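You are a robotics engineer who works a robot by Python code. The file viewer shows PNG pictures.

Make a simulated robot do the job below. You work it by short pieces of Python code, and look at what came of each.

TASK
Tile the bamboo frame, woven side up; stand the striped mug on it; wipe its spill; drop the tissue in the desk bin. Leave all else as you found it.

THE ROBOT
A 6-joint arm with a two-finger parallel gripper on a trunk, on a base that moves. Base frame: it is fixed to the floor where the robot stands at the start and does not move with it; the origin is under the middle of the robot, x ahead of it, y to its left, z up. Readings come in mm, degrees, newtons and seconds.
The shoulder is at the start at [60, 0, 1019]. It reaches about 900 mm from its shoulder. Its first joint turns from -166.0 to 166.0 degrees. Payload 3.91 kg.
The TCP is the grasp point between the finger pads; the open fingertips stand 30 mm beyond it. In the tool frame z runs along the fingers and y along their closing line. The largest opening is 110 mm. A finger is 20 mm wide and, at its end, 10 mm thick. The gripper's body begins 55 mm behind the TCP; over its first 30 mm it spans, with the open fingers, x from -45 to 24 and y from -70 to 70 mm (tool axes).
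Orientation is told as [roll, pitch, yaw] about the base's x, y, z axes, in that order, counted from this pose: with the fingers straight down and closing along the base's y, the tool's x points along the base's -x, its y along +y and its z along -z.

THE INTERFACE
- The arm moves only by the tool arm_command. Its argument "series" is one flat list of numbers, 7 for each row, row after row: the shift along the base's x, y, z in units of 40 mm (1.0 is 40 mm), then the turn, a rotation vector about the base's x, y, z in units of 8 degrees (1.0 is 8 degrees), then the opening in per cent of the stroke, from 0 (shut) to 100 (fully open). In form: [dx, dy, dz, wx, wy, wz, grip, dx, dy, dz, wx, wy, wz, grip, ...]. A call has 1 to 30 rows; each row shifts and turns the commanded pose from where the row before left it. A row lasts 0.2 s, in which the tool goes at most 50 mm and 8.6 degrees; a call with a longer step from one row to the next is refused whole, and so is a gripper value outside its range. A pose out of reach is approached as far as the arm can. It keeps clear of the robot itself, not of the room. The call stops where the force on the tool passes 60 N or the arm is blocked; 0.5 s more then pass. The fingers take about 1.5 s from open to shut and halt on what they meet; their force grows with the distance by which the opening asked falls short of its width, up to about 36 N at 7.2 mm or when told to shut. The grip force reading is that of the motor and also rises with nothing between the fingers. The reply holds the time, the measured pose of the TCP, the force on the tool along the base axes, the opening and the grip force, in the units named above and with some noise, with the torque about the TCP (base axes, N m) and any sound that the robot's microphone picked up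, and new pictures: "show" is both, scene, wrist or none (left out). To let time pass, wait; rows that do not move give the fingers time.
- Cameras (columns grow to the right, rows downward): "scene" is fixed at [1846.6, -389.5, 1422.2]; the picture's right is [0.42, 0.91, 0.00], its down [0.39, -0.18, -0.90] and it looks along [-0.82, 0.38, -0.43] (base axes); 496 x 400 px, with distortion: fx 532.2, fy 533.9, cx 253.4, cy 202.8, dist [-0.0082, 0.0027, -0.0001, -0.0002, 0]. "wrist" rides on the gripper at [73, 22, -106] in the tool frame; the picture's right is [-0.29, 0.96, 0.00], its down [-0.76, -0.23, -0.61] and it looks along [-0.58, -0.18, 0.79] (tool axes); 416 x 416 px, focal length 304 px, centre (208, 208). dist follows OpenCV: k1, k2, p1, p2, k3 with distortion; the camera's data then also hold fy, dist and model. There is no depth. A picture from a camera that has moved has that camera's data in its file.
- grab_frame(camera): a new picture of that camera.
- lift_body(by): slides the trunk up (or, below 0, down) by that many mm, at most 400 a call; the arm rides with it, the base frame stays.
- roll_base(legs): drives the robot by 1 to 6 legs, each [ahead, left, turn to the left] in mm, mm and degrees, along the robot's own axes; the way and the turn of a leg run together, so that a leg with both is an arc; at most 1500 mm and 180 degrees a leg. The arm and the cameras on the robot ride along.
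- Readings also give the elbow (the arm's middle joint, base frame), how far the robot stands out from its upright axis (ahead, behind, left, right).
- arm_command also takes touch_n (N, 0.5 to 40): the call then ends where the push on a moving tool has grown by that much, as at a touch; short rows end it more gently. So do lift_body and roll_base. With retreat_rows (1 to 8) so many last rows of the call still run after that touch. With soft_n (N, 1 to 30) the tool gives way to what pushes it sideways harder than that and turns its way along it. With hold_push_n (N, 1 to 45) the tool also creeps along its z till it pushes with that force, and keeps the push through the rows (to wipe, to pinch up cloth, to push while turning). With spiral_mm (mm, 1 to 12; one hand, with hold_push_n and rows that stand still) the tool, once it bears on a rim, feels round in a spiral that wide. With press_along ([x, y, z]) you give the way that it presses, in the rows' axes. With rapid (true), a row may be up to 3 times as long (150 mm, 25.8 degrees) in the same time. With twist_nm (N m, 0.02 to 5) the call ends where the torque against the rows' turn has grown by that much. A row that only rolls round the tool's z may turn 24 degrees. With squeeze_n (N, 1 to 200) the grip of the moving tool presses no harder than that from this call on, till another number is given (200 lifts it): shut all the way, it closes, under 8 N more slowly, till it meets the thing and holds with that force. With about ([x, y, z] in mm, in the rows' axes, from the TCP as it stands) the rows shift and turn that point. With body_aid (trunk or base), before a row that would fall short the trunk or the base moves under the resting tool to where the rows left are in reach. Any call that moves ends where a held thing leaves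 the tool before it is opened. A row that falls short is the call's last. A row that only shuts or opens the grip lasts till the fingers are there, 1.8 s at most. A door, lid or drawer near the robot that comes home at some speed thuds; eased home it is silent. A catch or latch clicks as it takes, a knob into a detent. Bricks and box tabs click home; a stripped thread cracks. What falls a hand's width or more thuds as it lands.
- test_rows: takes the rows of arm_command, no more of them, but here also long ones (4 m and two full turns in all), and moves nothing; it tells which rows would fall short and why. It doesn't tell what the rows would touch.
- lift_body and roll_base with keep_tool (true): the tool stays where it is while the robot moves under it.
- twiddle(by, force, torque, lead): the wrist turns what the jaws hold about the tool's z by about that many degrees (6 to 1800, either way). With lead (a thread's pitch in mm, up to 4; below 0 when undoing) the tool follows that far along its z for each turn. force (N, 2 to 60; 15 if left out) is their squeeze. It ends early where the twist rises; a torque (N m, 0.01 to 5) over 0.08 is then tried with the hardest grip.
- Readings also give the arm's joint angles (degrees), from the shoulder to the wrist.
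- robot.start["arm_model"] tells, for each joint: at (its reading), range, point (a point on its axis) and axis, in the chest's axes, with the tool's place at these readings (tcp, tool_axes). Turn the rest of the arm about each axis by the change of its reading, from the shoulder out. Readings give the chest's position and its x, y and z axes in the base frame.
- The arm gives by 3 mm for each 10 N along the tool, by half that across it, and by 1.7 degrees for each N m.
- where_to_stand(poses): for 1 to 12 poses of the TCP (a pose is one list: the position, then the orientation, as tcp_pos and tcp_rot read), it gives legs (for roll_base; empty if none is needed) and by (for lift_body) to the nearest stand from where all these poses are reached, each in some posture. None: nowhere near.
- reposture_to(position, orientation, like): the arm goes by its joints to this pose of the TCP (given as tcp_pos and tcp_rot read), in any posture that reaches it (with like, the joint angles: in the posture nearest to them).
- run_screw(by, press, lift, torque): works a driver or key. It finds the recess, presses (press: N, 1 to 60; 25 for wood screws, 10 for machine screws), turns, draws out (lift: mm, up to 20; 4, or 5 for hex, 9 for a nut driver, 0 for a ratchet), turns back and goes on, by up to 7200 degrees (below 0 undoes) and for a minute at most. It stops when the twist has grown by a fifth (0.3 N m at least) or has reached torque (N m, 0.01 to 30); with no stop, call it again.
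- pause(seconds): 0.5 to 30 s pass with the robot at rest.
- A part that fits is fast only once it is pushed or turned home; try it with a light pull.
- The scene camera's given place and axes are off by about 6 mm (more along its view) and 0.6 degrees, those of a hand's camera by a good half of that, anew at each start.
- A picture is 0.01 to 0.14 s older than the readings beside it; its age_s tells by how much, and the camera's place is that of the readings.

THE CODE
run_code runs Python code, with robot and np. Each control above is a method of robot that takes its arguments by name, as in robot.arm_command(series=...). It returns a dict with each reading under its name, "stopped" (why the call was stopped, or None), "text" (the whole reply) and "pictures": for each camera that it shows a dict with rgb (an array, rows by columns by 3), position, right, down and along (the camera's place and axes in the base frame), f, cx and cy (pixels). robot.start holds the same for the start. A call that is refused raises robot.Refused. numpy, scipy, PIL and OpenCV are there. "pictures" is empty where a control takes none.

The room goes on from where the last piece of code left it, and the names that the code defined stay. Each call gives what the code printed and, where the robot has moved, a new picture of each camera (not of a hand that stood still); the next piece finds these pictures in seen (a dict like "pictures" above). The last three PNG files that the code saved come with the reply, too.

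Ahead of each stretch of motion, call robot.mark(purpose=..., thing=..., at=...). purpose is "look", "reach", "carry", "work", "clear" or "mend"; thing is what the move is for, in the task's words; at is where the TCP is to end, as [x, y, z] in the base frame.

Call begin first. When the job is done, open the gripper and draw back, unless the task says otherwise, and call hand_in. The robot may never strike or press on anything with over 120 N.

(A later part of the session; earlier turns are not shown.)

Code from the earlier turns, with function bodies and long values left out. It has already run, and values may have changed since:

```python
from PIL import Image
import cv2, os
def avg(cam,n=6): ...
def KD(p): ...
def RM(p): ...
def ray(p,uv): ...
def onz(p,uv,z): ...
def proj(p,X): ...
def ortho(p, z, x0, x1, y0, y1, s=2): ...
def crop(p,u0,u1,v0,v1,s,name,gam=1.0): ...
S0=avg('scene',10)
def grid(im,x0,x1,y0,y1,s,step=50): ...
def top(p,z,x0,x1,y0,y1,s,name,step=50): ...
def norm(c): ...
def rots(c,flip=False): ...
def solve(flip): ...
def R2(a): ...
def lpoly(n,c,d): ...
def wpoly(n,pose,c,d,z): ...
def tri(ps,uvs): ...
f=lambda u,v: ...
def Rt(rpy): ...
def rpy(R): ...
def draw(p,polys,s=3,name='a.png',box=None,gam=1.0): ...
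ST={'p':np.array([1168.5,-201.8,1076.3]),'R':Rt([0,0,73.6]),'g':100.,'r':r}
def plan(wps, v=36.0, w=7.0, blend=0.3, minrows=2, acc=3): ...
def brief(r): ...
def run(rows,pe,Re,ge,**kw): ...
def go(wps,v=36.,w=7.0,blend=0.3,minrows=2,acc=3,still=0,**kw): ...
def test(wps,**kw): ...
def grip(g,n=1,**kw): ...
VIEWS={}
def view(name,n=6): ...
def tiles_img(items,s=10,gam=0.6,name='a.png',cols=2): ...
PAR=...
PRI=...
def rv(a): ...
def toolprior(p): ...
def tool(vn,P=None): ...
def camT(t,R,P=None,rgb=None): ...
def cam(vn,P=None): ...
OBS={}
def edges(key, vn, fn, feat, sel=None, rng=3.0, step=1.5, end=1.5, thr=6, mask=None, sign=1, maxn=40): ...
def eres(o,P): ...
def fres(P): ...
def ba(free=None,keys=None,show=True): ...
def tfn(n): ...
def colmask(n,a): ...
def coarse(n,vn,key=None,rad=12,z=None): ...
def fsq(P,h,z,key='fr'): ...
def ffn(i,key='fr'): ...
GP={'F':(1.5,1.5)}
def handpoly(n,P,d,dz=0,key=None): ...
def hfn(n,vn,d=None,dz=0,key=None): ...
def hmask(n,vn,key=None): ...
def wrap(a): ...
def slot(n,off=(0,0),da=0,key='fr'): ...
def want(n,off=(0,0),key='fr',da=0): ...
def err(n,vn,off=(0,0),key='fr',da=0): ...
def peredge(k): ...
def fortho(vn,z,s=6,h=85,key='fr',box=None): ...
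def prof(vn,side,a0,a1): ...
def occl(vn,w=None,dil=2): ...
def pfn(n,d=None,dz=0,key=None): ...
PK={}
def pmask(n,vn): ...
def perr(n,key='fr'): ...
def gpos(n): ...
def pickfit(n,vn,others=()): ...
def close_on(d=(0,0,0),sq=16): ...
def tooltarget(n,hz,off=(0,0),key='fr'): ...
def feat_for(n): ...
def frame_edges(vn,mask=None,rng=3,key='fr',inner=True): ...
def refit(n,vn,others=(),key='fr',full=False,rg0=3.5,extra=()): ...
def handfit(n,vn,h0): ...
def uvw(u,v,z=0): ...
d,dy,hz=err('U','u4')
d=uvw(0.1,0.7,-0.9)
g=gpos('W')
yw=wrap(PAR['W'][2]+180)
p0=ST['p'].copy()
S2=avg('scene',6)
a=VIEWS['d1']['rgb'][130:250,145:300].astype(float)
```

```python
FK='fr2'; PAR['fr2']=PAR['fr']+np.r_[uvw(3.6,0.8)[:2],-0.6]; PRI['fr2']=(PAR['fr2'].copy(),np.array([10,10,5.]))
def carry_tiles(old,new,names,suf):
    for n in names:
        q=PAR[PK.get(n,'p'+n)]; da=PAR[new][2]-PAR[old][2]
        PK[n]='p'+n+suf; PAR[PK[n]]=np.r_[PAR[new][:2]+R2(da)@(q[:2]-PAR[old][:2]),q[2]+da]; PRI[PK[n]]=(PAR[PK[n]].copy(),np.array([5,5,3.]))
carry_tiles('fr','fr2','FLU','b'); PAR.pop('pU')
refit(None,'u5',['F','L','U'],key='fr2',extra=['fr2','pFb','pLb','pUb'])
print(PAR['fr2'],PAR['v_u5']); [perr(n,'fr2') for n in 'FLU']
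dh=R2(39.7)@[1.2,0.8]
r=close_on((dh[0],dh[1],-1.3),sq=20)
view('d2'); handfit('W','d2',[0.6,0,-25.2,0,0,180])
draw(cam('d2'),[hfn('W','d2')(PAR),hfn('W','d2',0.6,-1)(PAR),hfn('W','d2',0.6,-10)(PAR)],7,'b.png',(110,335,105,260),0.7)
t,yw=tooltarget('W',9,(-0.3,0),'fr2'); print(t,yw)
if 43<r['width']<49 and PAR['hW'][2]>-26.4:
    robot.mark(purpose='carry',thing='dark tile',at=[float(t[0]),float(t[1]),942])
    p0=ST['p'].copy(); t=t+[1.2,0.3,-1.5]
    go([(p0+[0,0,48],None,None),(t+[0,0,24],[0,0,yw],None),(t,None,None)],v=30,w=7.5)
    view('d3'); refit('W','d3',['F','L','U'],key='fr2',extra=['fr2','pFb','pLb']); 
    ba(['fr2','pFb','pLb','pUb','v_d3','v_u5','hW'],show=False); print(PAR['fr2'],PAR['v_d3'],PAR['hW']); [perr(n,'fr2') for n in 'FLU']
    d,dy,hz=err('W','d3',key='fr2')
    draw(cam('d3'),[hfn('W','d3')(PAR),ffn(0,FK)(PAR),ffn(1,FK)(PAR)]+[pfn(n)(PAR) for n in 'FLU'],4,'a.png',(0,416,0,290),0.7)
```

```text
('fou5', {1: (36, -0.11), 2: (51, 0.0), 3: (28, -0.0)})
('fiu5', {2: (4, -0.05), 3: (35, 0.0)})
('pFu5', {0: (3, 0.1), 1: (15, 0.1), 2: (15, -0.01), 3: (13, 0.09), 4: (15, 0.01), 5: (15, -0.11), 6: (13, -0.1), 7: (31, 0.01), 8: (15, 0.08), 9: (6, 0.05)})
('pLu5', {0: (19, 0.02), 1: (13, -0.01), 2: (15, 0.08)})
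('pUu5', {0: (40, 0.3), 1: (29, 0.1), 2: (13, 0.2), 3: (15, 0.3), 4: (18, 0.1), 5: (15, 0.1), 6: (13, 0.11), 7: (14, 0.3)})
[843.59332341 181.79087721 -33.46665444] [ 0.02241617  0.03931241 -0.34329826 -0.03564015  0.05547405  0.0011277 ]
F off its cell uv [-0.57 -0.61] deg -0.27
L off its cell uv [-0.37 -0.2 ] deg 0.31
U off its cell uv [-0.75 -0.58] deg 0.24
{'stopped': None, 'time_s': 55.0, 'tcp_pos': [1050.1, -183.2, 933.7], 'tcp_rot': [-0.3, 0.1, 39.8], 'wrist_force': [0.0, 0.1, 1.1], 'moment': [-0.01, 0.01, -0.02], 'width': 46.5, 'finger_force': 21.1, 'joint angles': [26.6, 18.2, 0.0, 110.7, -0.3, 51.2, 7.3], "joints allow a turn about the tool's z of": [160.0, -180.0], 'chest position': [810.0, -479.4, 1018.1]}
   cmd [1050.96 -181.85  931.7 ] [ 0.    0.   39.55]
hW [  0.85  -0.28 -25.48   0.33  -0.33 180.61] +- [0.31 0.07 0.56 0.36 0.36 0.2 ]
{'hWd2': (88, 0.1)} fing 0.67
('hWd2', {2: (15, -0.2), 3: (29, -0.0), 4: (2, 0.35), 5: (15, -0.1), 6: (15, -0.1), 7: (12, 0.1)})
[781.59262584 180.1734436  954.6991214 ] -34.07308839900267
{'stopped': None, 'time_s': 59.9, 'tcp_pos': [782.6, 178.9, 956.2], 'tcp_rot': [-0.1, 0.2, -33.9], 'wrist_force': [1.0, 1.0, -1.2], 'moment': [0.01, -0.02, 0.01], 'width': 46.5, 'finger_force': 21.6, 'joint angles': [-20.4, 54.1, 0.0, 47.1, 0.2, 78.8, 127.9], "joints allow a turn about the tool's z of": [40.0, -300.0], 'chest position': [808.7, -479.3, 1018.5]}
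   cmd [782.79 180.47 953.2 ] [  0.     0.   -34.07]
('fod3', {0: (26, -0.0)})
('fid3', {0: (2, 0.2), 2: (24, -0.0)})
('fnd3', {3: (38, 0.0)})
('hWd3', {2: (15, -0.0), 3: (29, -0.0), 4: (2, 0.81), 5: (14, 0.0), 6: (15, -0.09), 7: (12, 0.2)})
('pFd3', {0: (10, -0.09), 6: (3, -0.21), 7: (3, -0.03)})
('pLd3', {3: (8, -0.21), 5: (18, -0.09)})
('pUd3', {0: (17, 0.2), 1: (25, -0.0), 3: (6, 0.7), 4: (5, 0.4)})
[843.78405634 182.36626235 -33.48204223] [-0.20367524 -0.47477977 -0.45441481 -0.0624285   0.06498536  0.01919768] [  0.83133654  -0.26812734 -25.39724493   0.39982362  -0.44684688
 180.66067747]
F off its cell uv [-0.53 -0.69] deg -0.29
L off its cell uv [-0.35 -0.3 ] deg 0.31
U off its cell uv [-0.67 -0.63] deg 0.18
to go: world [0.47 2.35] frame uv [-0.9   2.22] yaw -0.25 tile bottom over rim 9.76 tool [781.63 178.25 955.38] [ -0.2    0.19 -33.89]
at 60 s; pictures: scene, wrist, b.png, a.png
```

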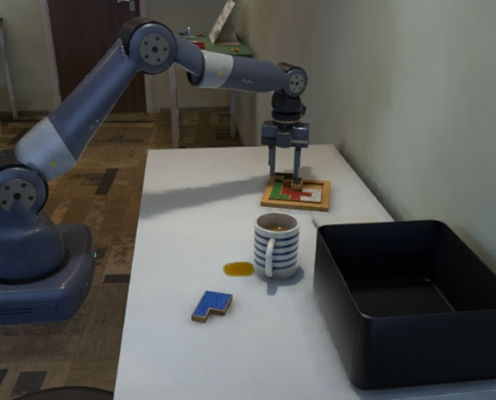

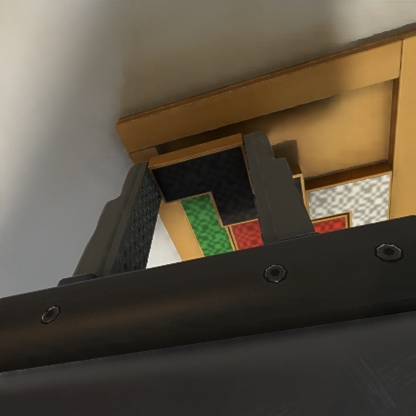

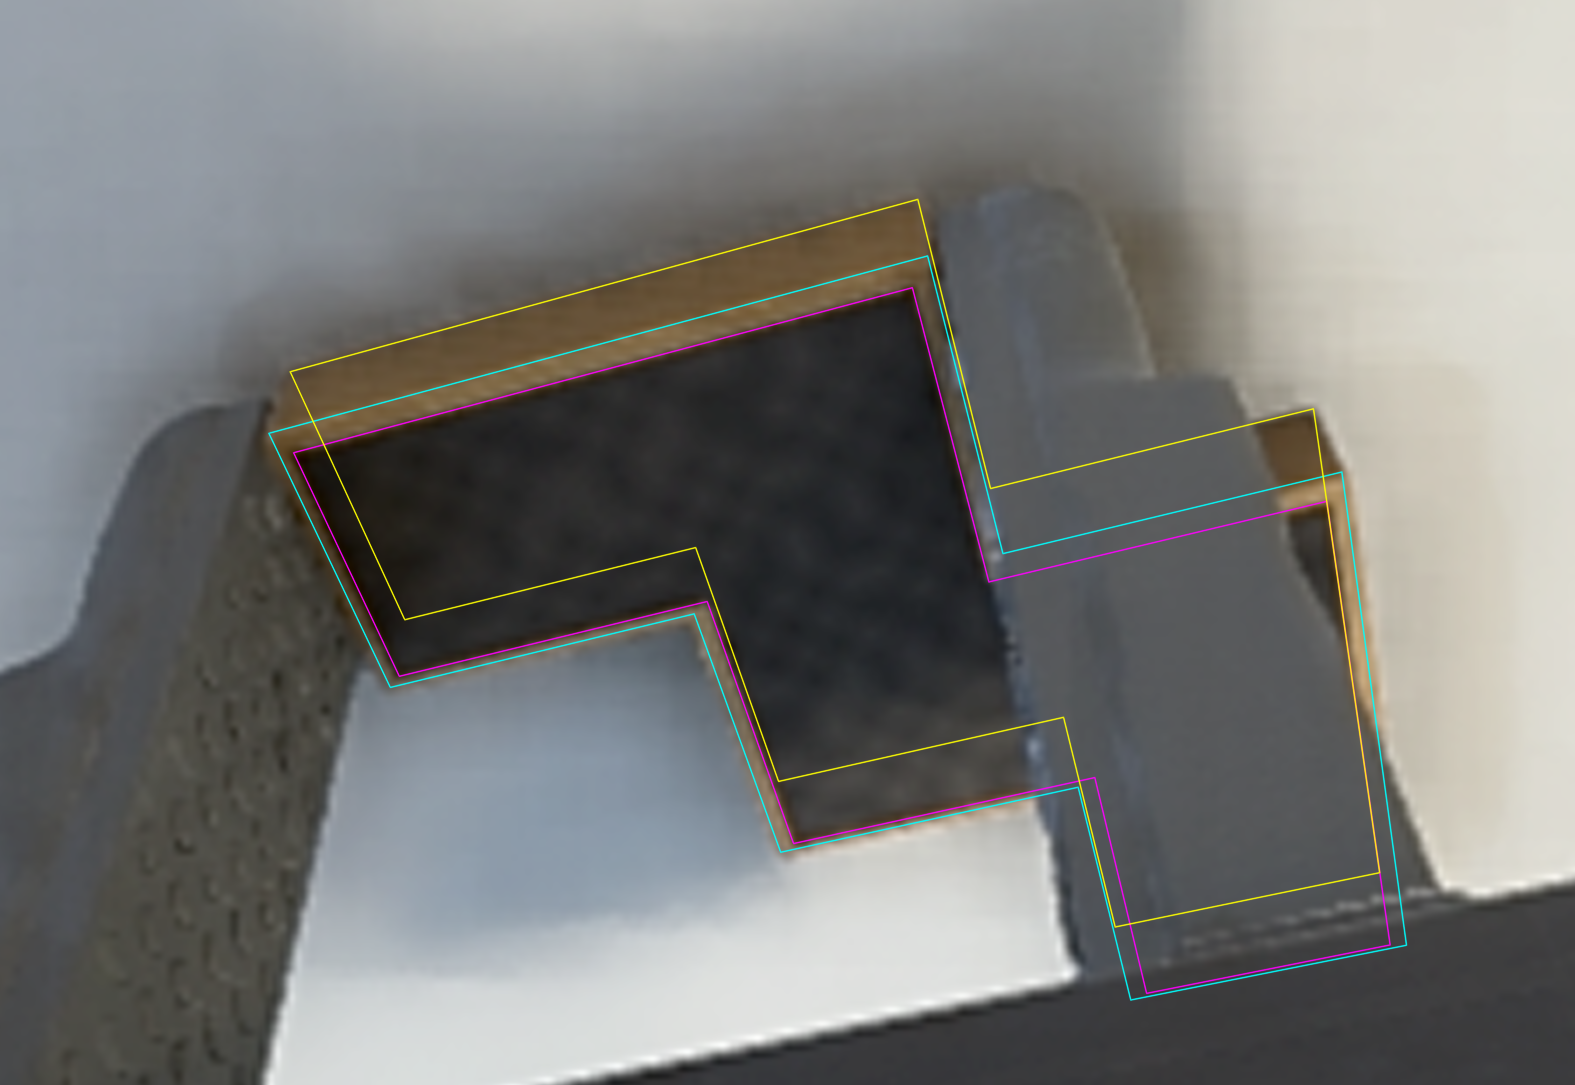

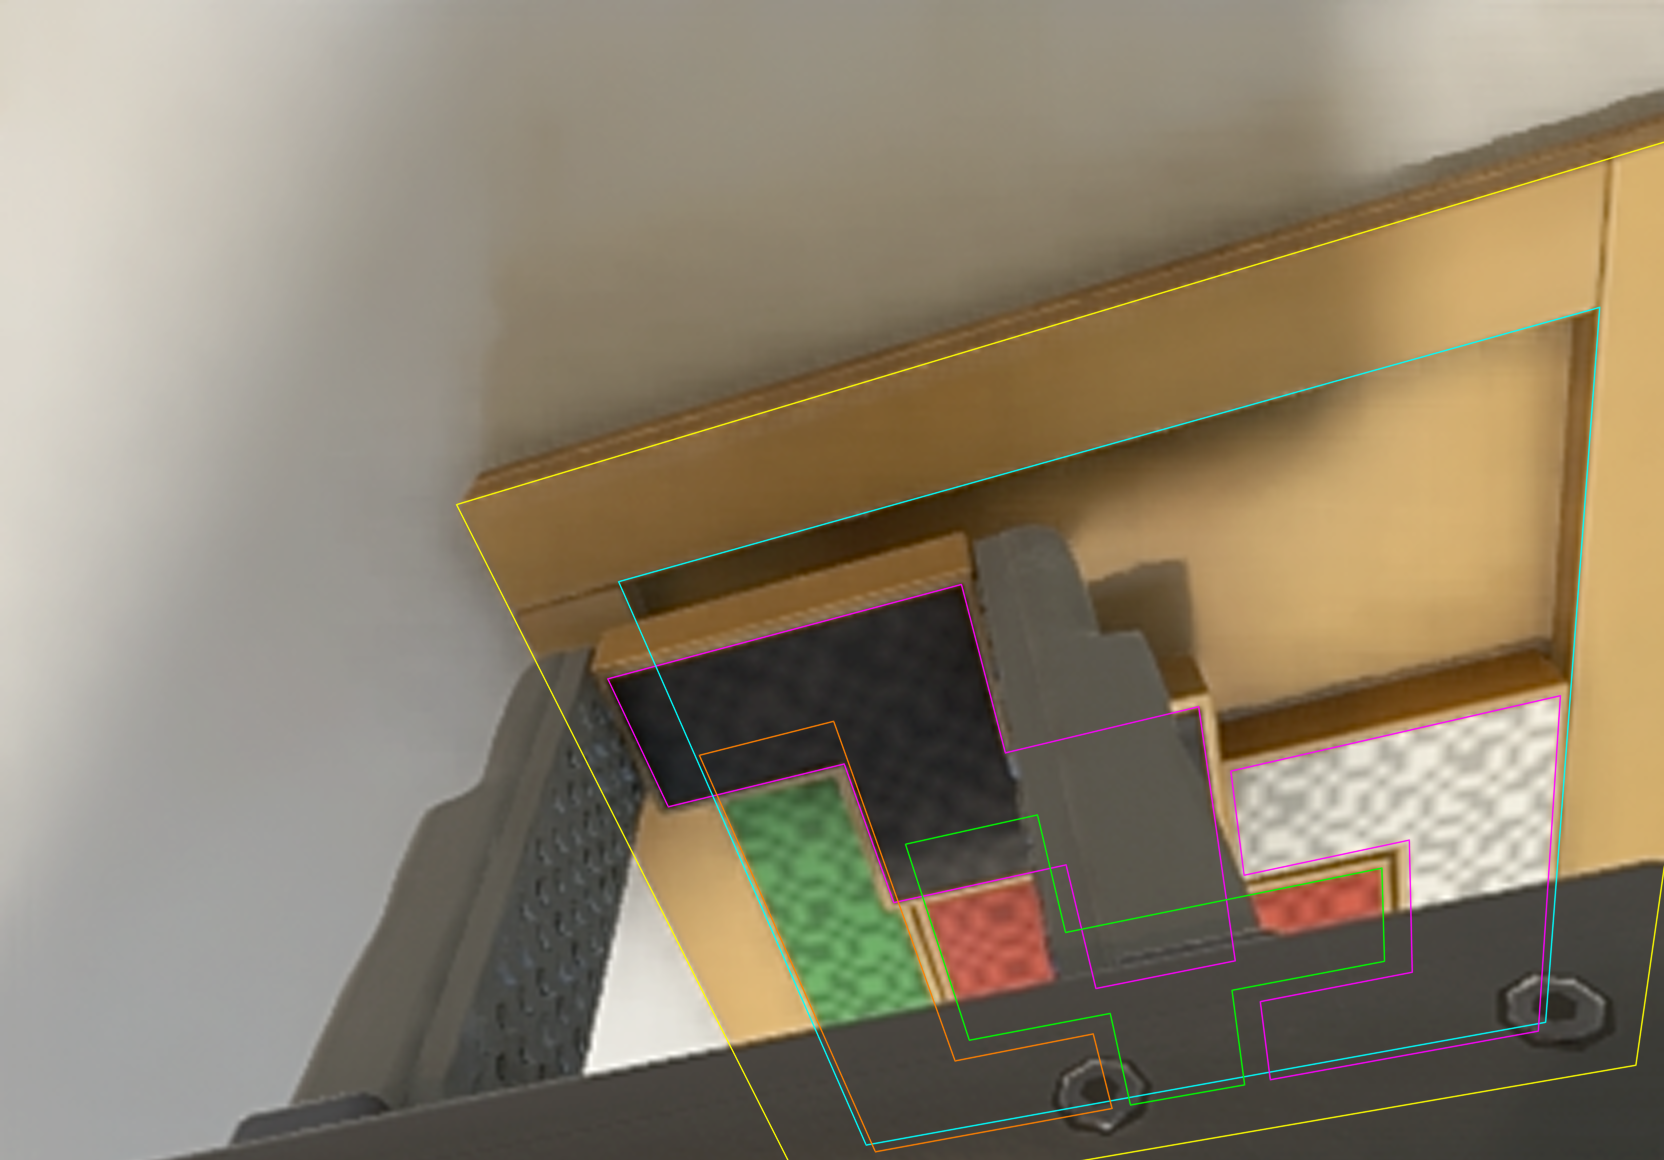

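```python
def wmask(vn):
    m=occl(vn,dil=0).copy()
    cv2.fillPoly(m,[np.array([[296,170],[312,170],[312,188],[298,188]],np.int32)],0)
    cv2.fillPoly(m,[np.array([[149,168],[156,168],[171,202],[164,202]],np.int32)],0); return m
def wfit(vns):
    for it in range(3):
        for vn in vns: edges('hW'+vn,vn,hfn('W',vn),lambda a:a[...,0]-0.45*a[...,2],rng=[1.6,1.2,1.0][it],mask=wmask(vn),thr=4,step=0.7,end=1.0)
        ba(['hW'],['hW'+vn for vn in vns],show=it==2)
    for vn in vns: print(peredge('hW'+vn))
PRI['hW']=(np.array([.6,0,-25.2,0,0,180.1]),np.array([3,.15,2,.4,.5,.25]))
PAR['hW']=np.array([.7,0,-25.3,0,0,180.1]); wfit(['d2','d3'])
draw(cam('d2'),[hfn('W','d2')(PAR),hfn('W','d2',0.6,-1)(PAR),hfn('W','d2',0.6,-10)(PAR)],7,'b.png',(110,335,105,260),0.7)
d,dy,hz=err('W','d3',key='fr2')
def sdist(X,Pl): 
    return np.array([-cv2.pointPolygonTest(Pl.astype(np.float32),(float(x),float(y)),True) for x,y in X])
def dens(P_): return np.vstack([np.linspace(P_[i],P_[(i+1)%len(P_)],6,endpoint=False) for i in range(len(P_))])
def clearance(n,others,off,key,da=0):
    c=PAR['c'][0]; g,_=want(n,off,key); s=slot(n,key=key); fr=PAR[key]
    X=(lpoly(n,c,0.6)-np.array(GP[n])*c)@R2(s[2]+da).T+g-fr[:2]
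    out={'wall':(PAR['fab'][0]-0.25-np.abs(X@R2(fr[2]))).min()}
    for o in others:
        Q=pfn(o,0.6)(PAR)[:,:2]-fr[:2]; out[o]=min(sdist(dens(X),Q).min(),sdist(dens(Q),X).min())
    return out
def playmap(n,others,key):
    us=np.arange(-1.2,1.3,0.3); print('   ',us.round(1))
    for v in us[::-1]: print(round(v,1),[round(float(min(clearance(n,others,(u,v),key).values())),2) for u in us])
playmap('W','FLU',FK)
```

```text
hW [ 3.9000e-01 -1.7000e-01 -2.4550e+01  2.7000e-01 -2.8000e-01  1.8064e+02] +- [0.07 0.03 0.13 0.17 0.14 0.08]
{'hWd2': (204, 0.1), 'hWd3': (202, 0.1)} fing 0.67
('hWd2', {0: (7, -0.0), 1: (1, -0.01), 2: (33, -0.1), 3: (40, 0.0), 4: (28, -0.0), 5: (34, -0.1), 6: (34, -0.1), 7: (27, 0.1)})
('hWd3', {0: (7, -0.0), 1: (1, -0.11), 2: (33, -0.1), 3: (40, -0.0), 4: (28, 0.09), 5: (32, 0.0), 6: (34, -0.1), 7: (27, 0.01)})
to go: world [0.81 2.02] frame uv [-0.44  2.14] yaw -0.24 tile bottom over rim 10.6 tool [781.63 178.25 955.38] [ -0.2    0.19 -33.89]
    [-1.2 -0.9 -0.6 -0.3  0.   0.3  0.6  0.9  1.2]
1.2 [-0.75, -0.75, -0.75, -0.75, -0.75, -0.75, -0.75, -0.75, -0.75]
0.9 [-0.45, -0.45, -0.45, -0.45, -0.45, -0.45, -0.45, -0.45, -0.68]
0.6 [-0.26, -0.15, -0.15, -0.15, -0.15, -0.15, -0.15, -0.38, -0.68]
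0.3 [-0.26, 0.04, 0.15, 0.15, 0.15, 0.15, -0.08, -0.38, -0.68]
0.0 [-0.26, 0.04, 0.34, 0.45, 0.45, 0.22, -0.08, -0.38, -0.67]
-0.3 [-0.26, 0.04, 0.34, 0.64, 0.51, 0.21, -0.09, -0.37, -0.67]
-0.6 [-0.26, 0.04, 0.34, 0.34, 0.34, 0.21, -0.09, -0.37, -0.67]
-0.9 [-0.26, 0.04, 0.04, 0.04, 0.04, 0.04, -0.09, -0.39, -0.67]
-1.2 [-0.26, -0.26, -0.26, -0.26, -0.26, -0.26, -0.26, -0.39, -0.69]
at 60 s; pictures: b.png
```

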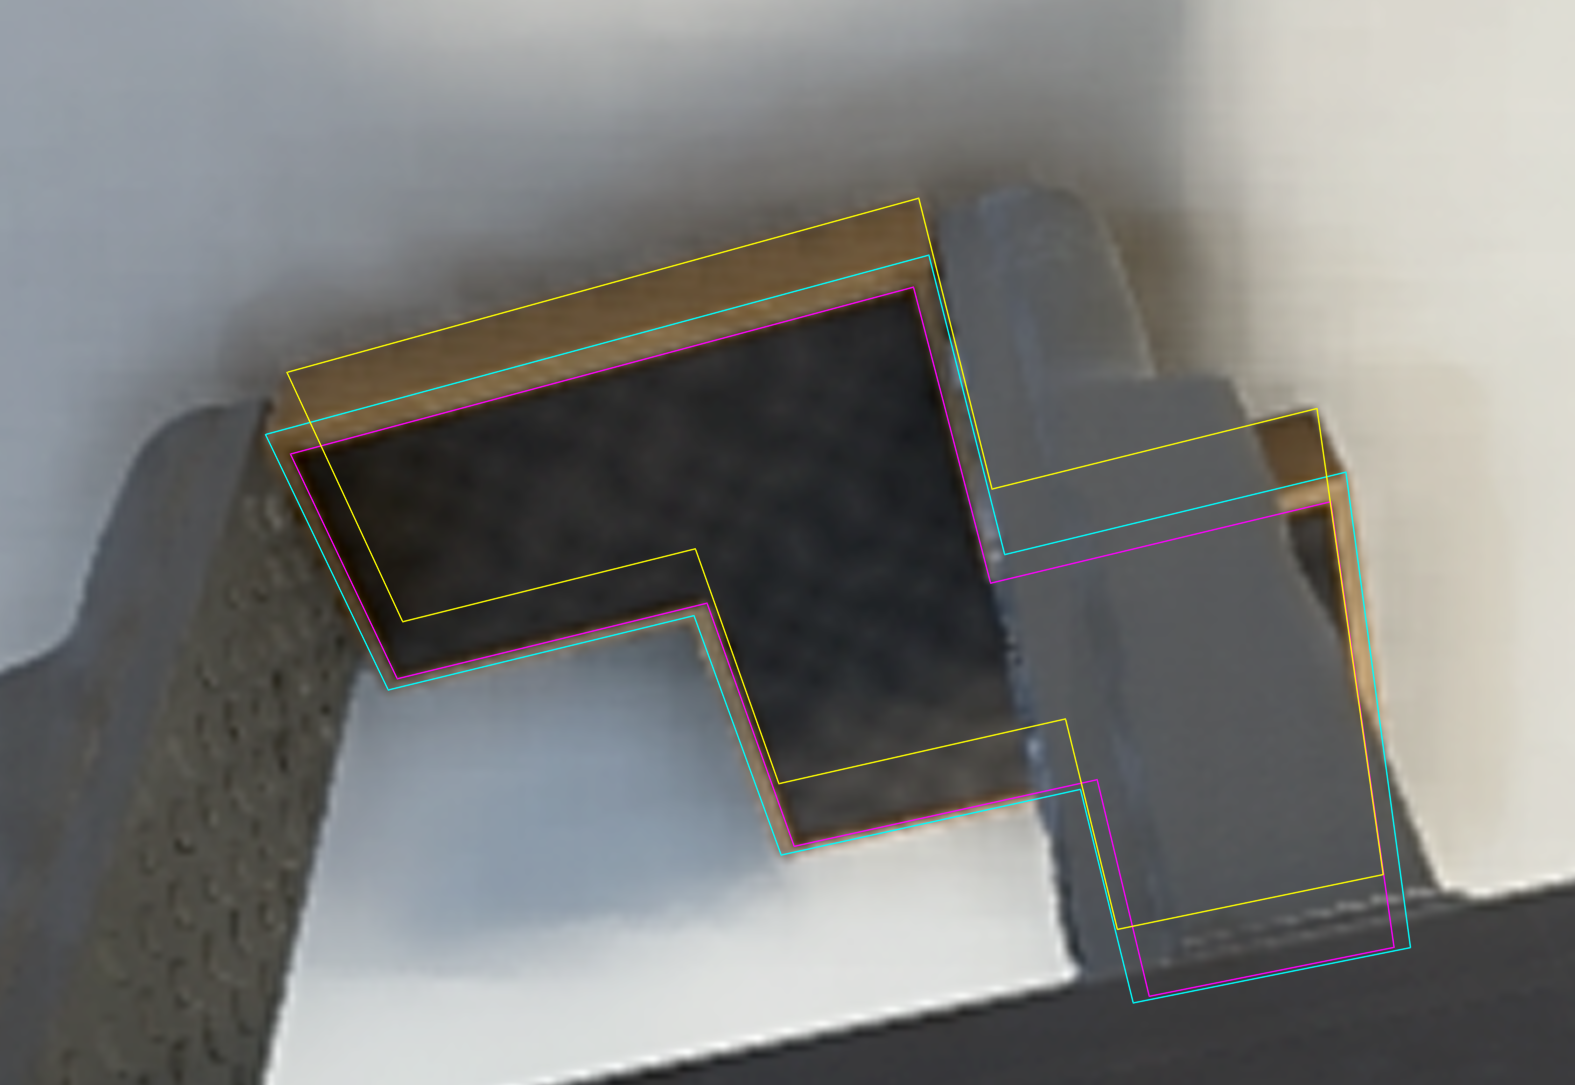

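```python
def uvw(u,v,z=0): return np.r_[R2(PAR[FK][2])@[u,v],z]
PRI['hW']=(np.array([.6,0,-25.1,0,0,180.5]),np.array([3,.3,.1,.4,.5,.4])); wfit(['d2','d3']); d,dy,hz=err('W','d3',key=FK)
p0=ST['p'].copy()
r=go([(p0+uvw(-1.1,1.15,-4),rv([0,0,-0.15])@ST['R'],None),(p0+uvw(-1.1,1.15,-hz+1.6),None,None)],v=1.5,acc=1,touch_n=2.5)
view('d4')
def refit2(n,vn,others,extra=()):
    for it in range(3):
        rg=[3.5,2,1.3][it]; ks=['fo'+vn,'fi'+vn,'fn'+vn]; m=hmask(n,vn); m2=m.copy()
        for o in others:
            edges('p'+o+vn,vn,pfn(o),feat_for(o),rng=min(rg,2.5),mask=m,thr=4); ks.append('p'+o+vn); m2|=pmask(o,vn)
        frame_edges(vn,m2,rg,FK); ba(['v_'+vn]+list(extra),ks,show=False)
    for k in ks:
        if k in OBS: print(peredge(k))
    print('view delta',PAR['v_'+vn].round(2))
refit2('W','d4','FLU'); wfit(['d4']); d,dy,hz=err('W','d4',key=FK)
draw(cam('d4'),[hfn('W','d4')(PAR),ffn(0,FK)(PAR),ffn(1,FK)(PAR)]+[pfn(n)(PAR) for n in 'FLU'],5,'a.png',(100,416,20,280),0.7)
```

```text
hW [  0.59  -0.23 -24.92   0.21  -0.54 180.71] +- [0.05 0.03 0.08 0.18 0.12 0.09]
{'hWd2': (204, 0.1), 'hWd3': (202, 0.1)} fing 0.67
('hWd2', {0: (7, 0.2), 1: (1, -0.19), 2: (33, 0.0), 3: (40, 0.01), 4: (28, 0.1), 5: (34, -0.1), 6: (34, -0.1), 7: (27, 0.1)})
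('hWd3', {0: (7, 0.2), 1: (1, -0.19), 2: (33, 0.0), 3: (40, -0.05), 4: (28, 0.2), 5: (32, -0.0), 6: (34, -0.1), 7: (27, 0.0)})
to go: world [0.65 2.22] frame uv [-0.68  2.21] yaw -0.31 tile bottom over rim 10.23 tool [781.63 178.25 955.38] [ -0.2    0.19 -33.89]
{'stopped': None, 'time_s': 61.6, 'tcp_pos': [781.3, 179.9, 947.0], 'tcp_rot': [-0.2, 0.2, -33.9], 'wrist_force': [-1.2, -0.3, -0.4], 'moment': [-0.04, 0.0, -0.01], 'width': 46.5, 'finger_force': 21.1, 'joint angles': [-20.6, 54.9, 0.0, 47.2, 0.2, 77.9, 128.0], "joints allow a turn about the tool's z of": [40.0, -300.0], 'chest position': [808.6, -479.2, 1018.5]}
   cmd [782.51 182.04 944.57] [  0.     0.   -34.22]
('fod4', {0: (20, -0.12)})
('fid4', {2: (23, -0.0)})
('fnd4', {3: (22, 0.0)})
('pFd4', {0: (9, -0.01)})
('pLd4', {3: (7, -0.39), 5: (17, 0.09)})
('pUd4', {0: (11, 0.1), 1: (24, -0.1)})
view delta [ 0.15  0.3   0.09 -0.01  0.03  0.  ]
hW [ 6.6000e-01 -2.3000e-01 -2.4990e+01  6.0000e-02 -5.4000e-01  1.8064e+02] +- [0.06 0.04 0.09 0.23 0.15 0.12]
{'hWd4': (205, 0.1)} fing 0.67
('hWd4', {0: (7, 0.4), 1: (1, -0.2), 2: (34, -0.01), 3: (40, 0.0), 4: (28, 0.2), 5: (34, -0.0), 6: (34, -0.1), 7: (27, 0.0)})
to go: world [1.78 0.66] frame uv [1.12 1.54] yaw -0.24 tile bottom over rim 1.0 tool [780.45 179.88 946.21] [ -0.22   0.17 -33.88]
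at 62 s; pictures: scene, wrist, a.png
```

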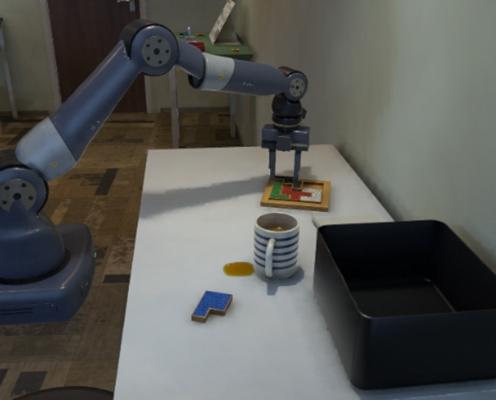

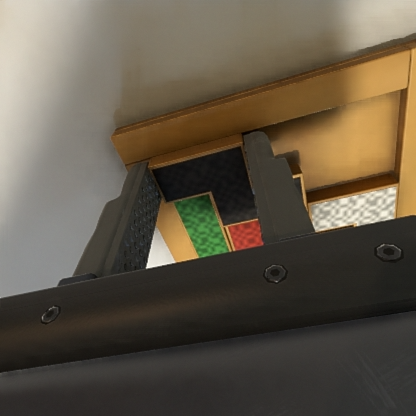

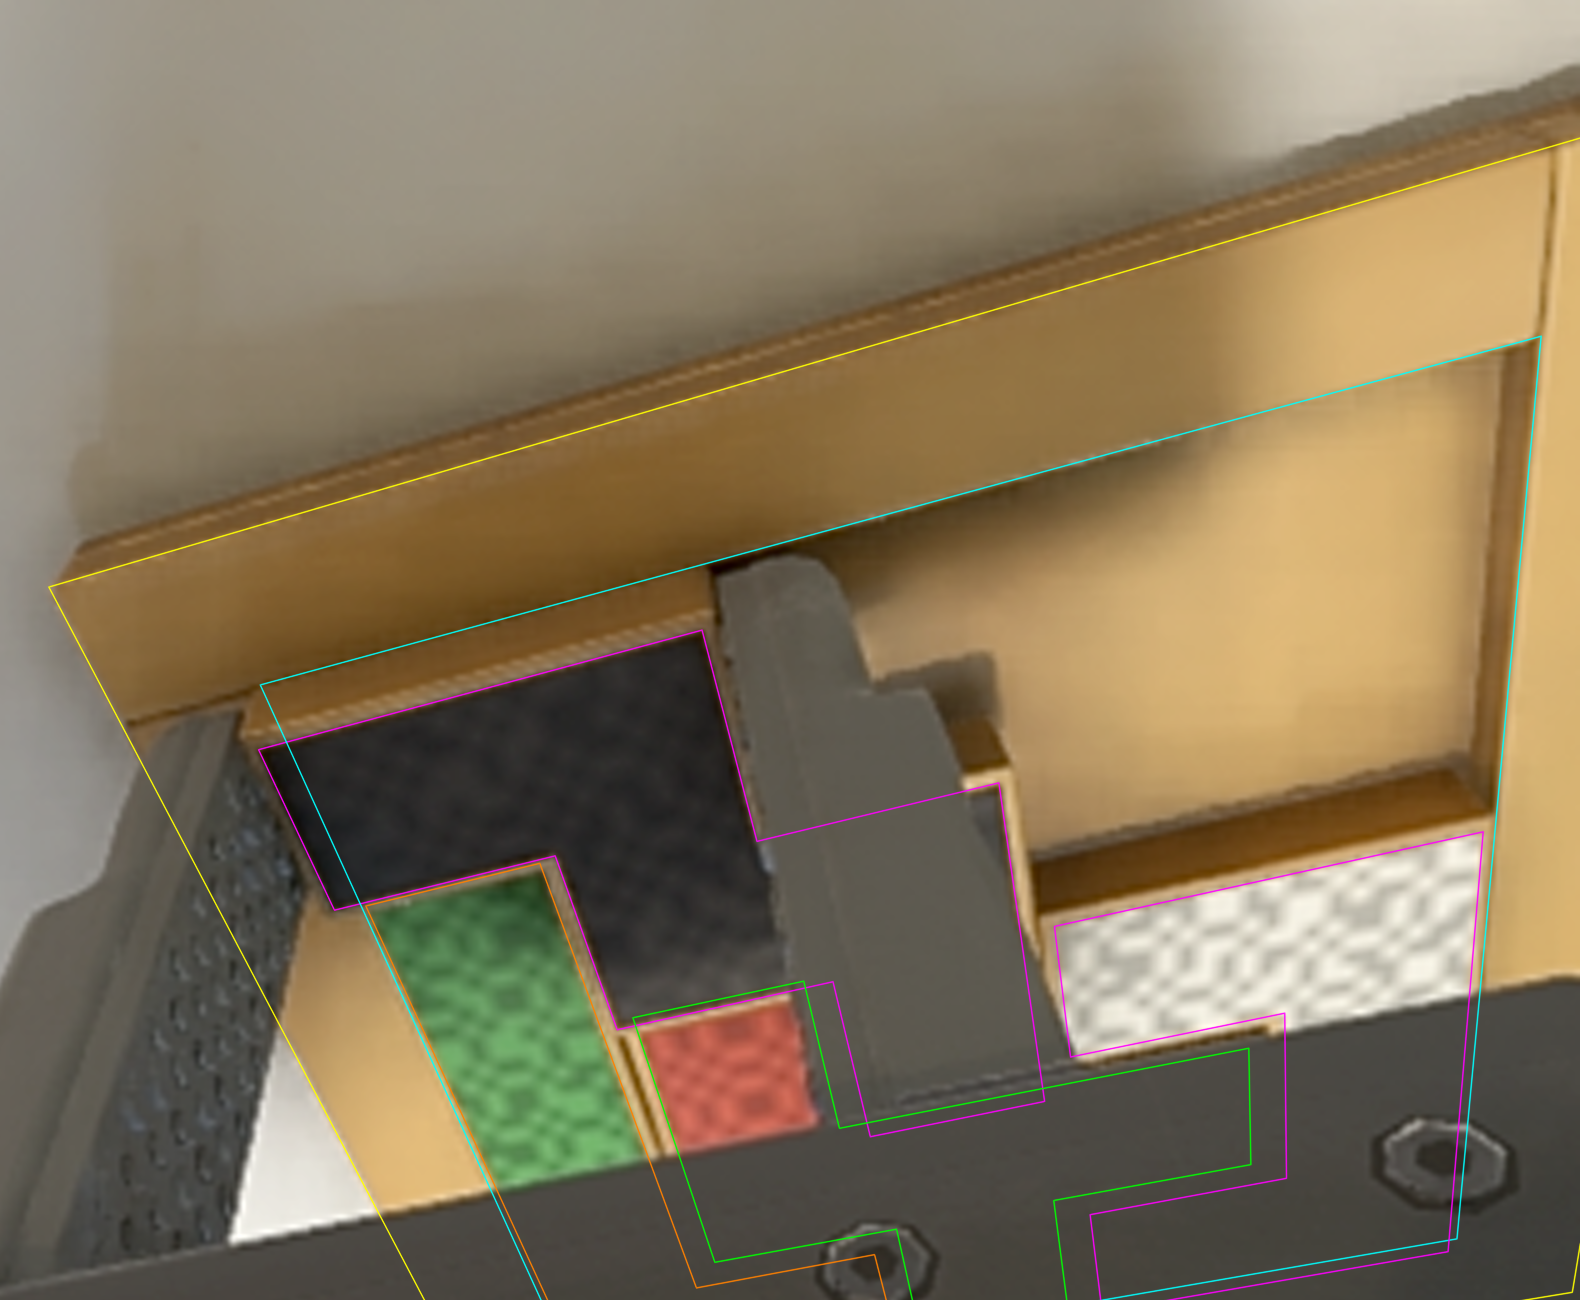

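```python
p0=ST['p'].copy()
r=go([(p0+uvw(1.1,1.5,0),None,None),(p0+uvw(1.3,1.55,-0.5),None,None),(p0+uvw(1.6,1.45,-3.6),None,None)],v=0.9,acc=1,touch_n=2.5)
view('d5'); refit2('W','d5','FLU'); wfit(['d5']); d,dy,hz=err('W','d5',key=FK)
draw(cam('d5'),[hfn('W','d5')(PAR),ffn(0,FK)(PAR),ffn(1,FK)(PAR)]+[pfn(n)(PAR) for n in 'FLU'],5,'a.png',(100,416,20,280),0.7)
```

```text
{'stopped': None, 'time_s': 63.2, 'tcp_pos': [784.4, 180.9, 942.1], 'tcp_rot': [-0.2, 0.2, -33.9], 'wrist_force': [0.3, -0.5, -0.1], 'moment': [0.02, 0.03, 0.04], 'width': 46.5, 'finger_force': 21.1, 'joint angles': [-20.3, 55.2, 0.0, 47.3, 0.2, 77.4, 127.8], "joints allow a turn about the tool's z of": [40.0, -300.0], 'chest position': [808.6, -479.1, 1018.5]}
   cmd [784.64 182.37 940.97] [  0.     0.   -34.22]
('fod5', {0: (18, -0.2)})
('fid5', {2: (24, 0.03)})
('fnd5', {3: (20, 0.05)})
('pFd5', {0: (8, -0.02)})
('pLd5', {3: (21, -0.19), 5: (16, -0.01)})
('pUd5', {1: (23, -0.1)})
view delta [-0.01 -0.27 -0.31 -0.06  0.08  0.04]
hW [ 6.6000e-01 -2.3000e-01 -2.4980e+01  4.0000e-02 -5.5000e-01  1.8062e+02] +- [0.06 0.04 0.09 0.23 0.15 0.12]
{'hWd5': (205, 0.1)} fing 0.67
('hWd5', {0: (7, 0.4), 1: (1, -0.2), 2: (34, -0.0), 3: (40, 0.0), 4: (28, 0.2), 5: (34, -0.0), 6: (34, -0.1), 7: (27, -0.0)})
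to go: world [-0.52 -0.01] frame uv [-0.43 -0.29] yaw -0.26 tile bottom over rim -3.0 tool [782.77 180.6  942.21] [ -0.3    0.15 -33.85]
at 63 s; pictures: scene, wrist, a.png
```

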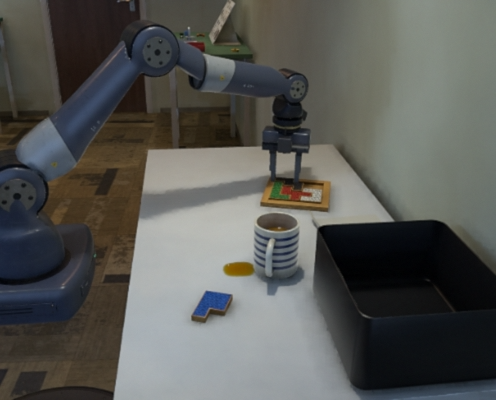

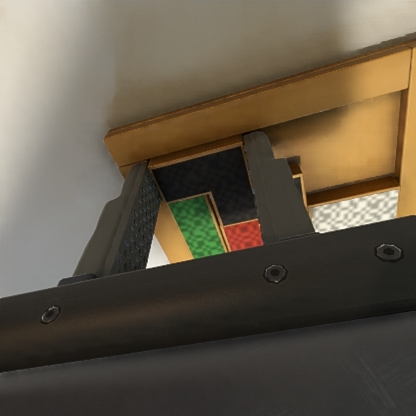

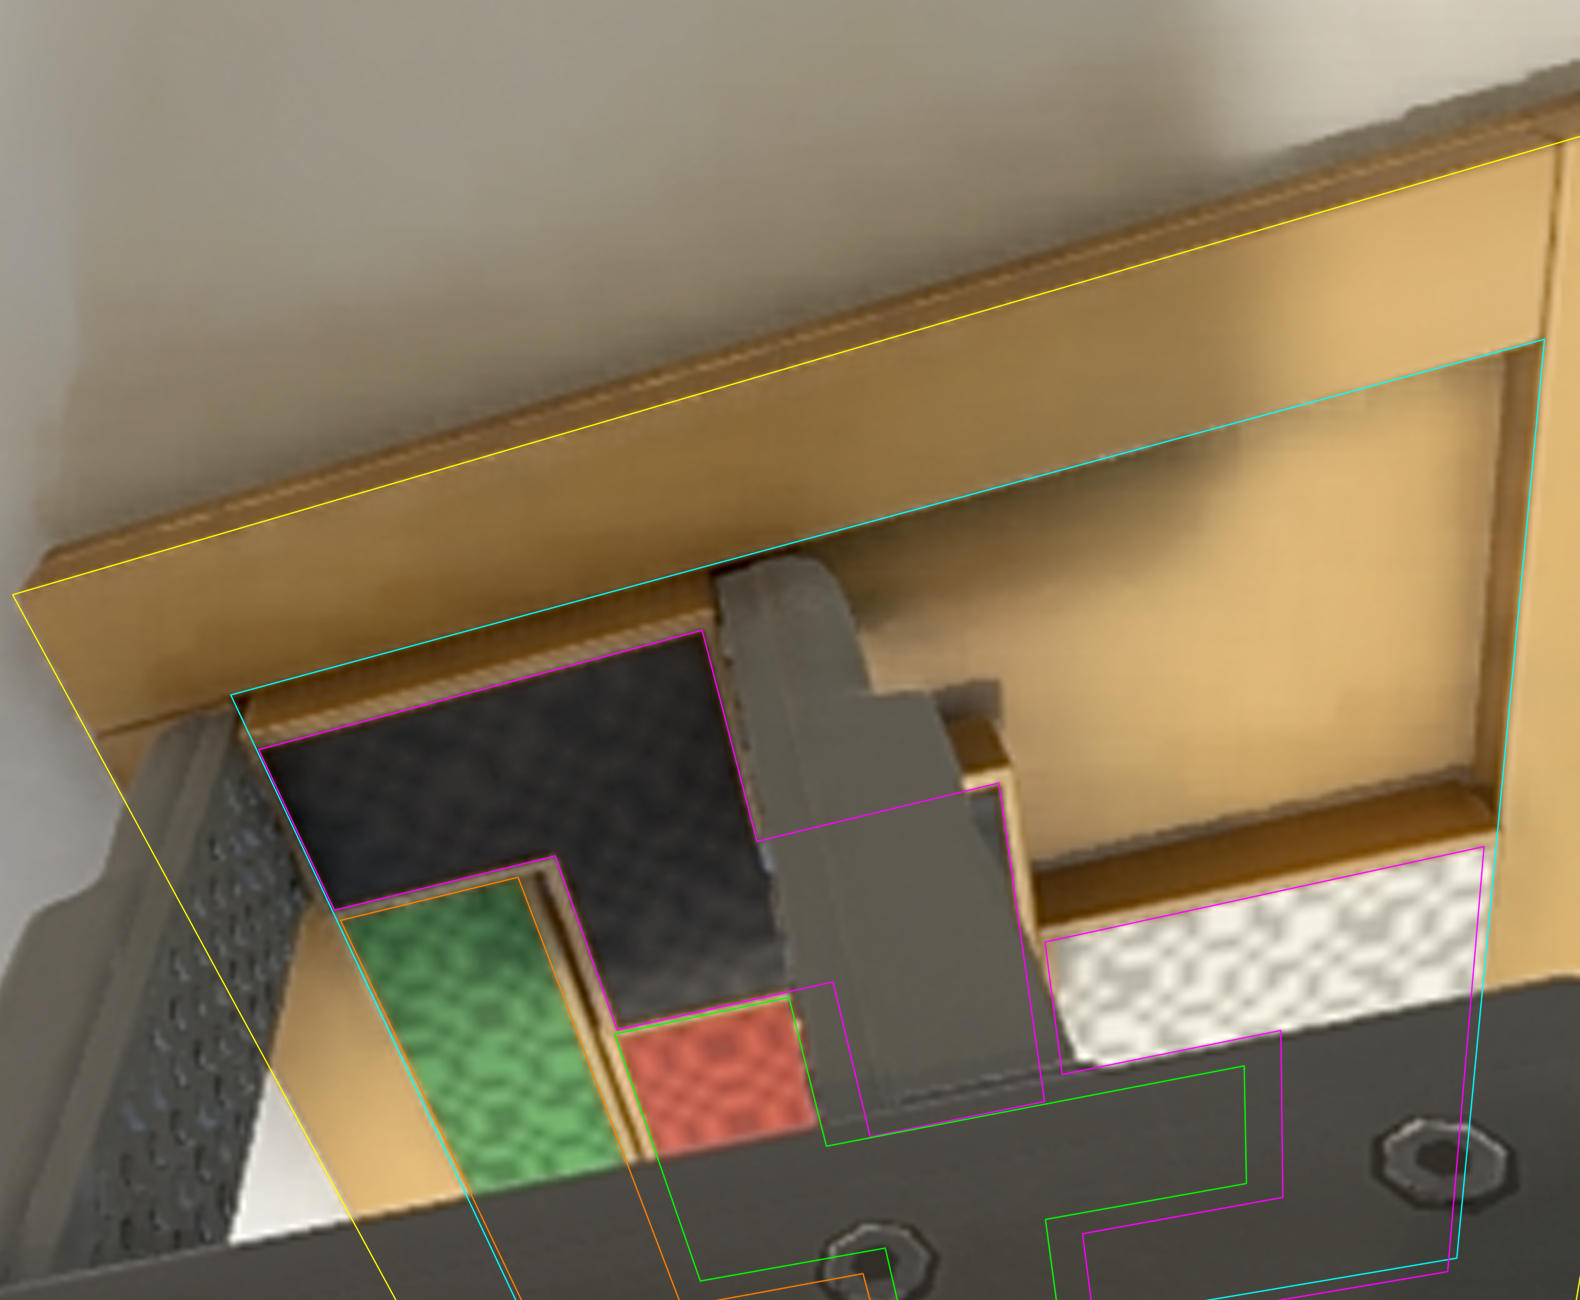

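```python
robot.mark(purpose='clear',thing='dark tile',at=[783,181,990])
grip(51)
view('d6'); PAR['pW']=slot('W',(0.4,0.3),0,FK); PRI['pW']=(PAR['pW'].copy(),np.array([3,3,2.])); refit(None,'d6',['F','L','U','W'],key=FK,extra=['pW']); perr('W',FK); print(PAR['v_d6'])
GP['P']=(1.5,0.5); g=gpos('P'); yw=wrap(PAR['P'][2]+90); print(g,yw)
robot.mark(purpose='reach',thing='blue tile',at=[float(g[0]),float(g[1]),935])
p0=ST['p'].copy(); q=[g[0]+1.8,g[1]+1.3]
go([(p0+[0,0,48],None,None),([1010,-120,1000],[0,0,25],70),(q+[985],[0,0,yw],77),(q+[933.3],None,77)],v=36)
view('p1'); print(coarse('P','p1',rad=6)); pickfit('P','p1')
draw(cam('p1'),[tfn('P')(PAR)],3,'a.png',(0,416,0,300),0.7)
draw(cam('d6'),[pfn('W')(PAR),ffn(0,FK)(PAR),ffn(1,FK)(PAR)]+[pfn(n)(PAR) for n in 'FLU'],5,'b.png',(100,416,20,280),0.7)
```

```text
{'stopped': None, 'time_s': 63.7, 'tcp_pos': [784.3, 180.8, 942.0], 'tcp_rot': [-0.2, 0.1, -33.9], 'wrist_force': [-1.4, 1.3, -0.2], 'mean force': [0.04, 0.31, -0.29], 'moment': [0.01, -0.02, 0.0], 'width': 56.4, 'finger_force': 0.1, 'joint angles': [-20.4, 55.3, 0.0, 47.3, 0.2, 77.5, 127.8], "joints allow a turn about the tool's z of": [40.0, -300.0], 'chest position': [808.7, -479.2, 1018.5]}
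   cmd [784.64 182.37 940.97] [  0.     0.   -34.22]
('fod6', {0: (20, -0.21)})
('fid6', {2: (23, 0.06)})
('fnd6', {3: (20, 0.21)})
('pFd6', {0: (10, -0.02), 8: (10, -0.22), 9: (13, -0.21)})
('pLd6', {3: (22, -0.18), 4: (13, -0.0), 5: (17, -0.01)})
('pUd6', {1: (17, -0.11)})
('pWd6', {1: (3, -0.1), 2: (15, -0.11), 3: (29, -0.09), 4: (13, -0.08), 5: (15, -0.1), 6: (15, -0.09), 7: (15, -0.09), 8: (12, 0.0)})
W off its cell uv [-0.12  0.36] deg 0.27
[-0.05502285 -0.13106954 -0.35789312 -0.07530518  0.09247757 -0.01599056]
[1178.55676944 -165.75381447] 52.090170571860824
{'stopped': None, 'time_s': 68.8, 'tcp_pos': [1177.7, -167.4, 933.7], 'tcp_rot': [0.1, 0.5, 52.1], 'wrist_force': [-1.1, -0.9, -0.1], 'moment': [0.0, -0.02, 0.0], 'width': 85.3, 'finger_force': 0.1, 'joint angles': [37.7, 32.0, 0.0, 90.0, 0.0, 58.4, -16.2], "joints allow a turn about the tool's z of": [180.0, -150.0], 'chest position': [808.4, -479.6, 1018.3]}
   cmd [1180.36 -164.45  933.3 ] [ 0.    0.   52.09]
(np.float32(18638.738), np.float64(0.0), np.float64(-0.6666666666666666), np.float64(0.3333333333333333))
tile in hand axes [  1.63   1.11 -24.8 ] yaw -89.91 tool [1177.97 -167.24  934.28] ('Pp1', {0: (40, -0.0), 1: (13, -0.0), 2: (15, -0.1), 3: (15, -0.1), 4: (29, 0.0), 5: (29, -0.0)})
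at 69 s; pictures: scene, wrist, a.png, b.png
```

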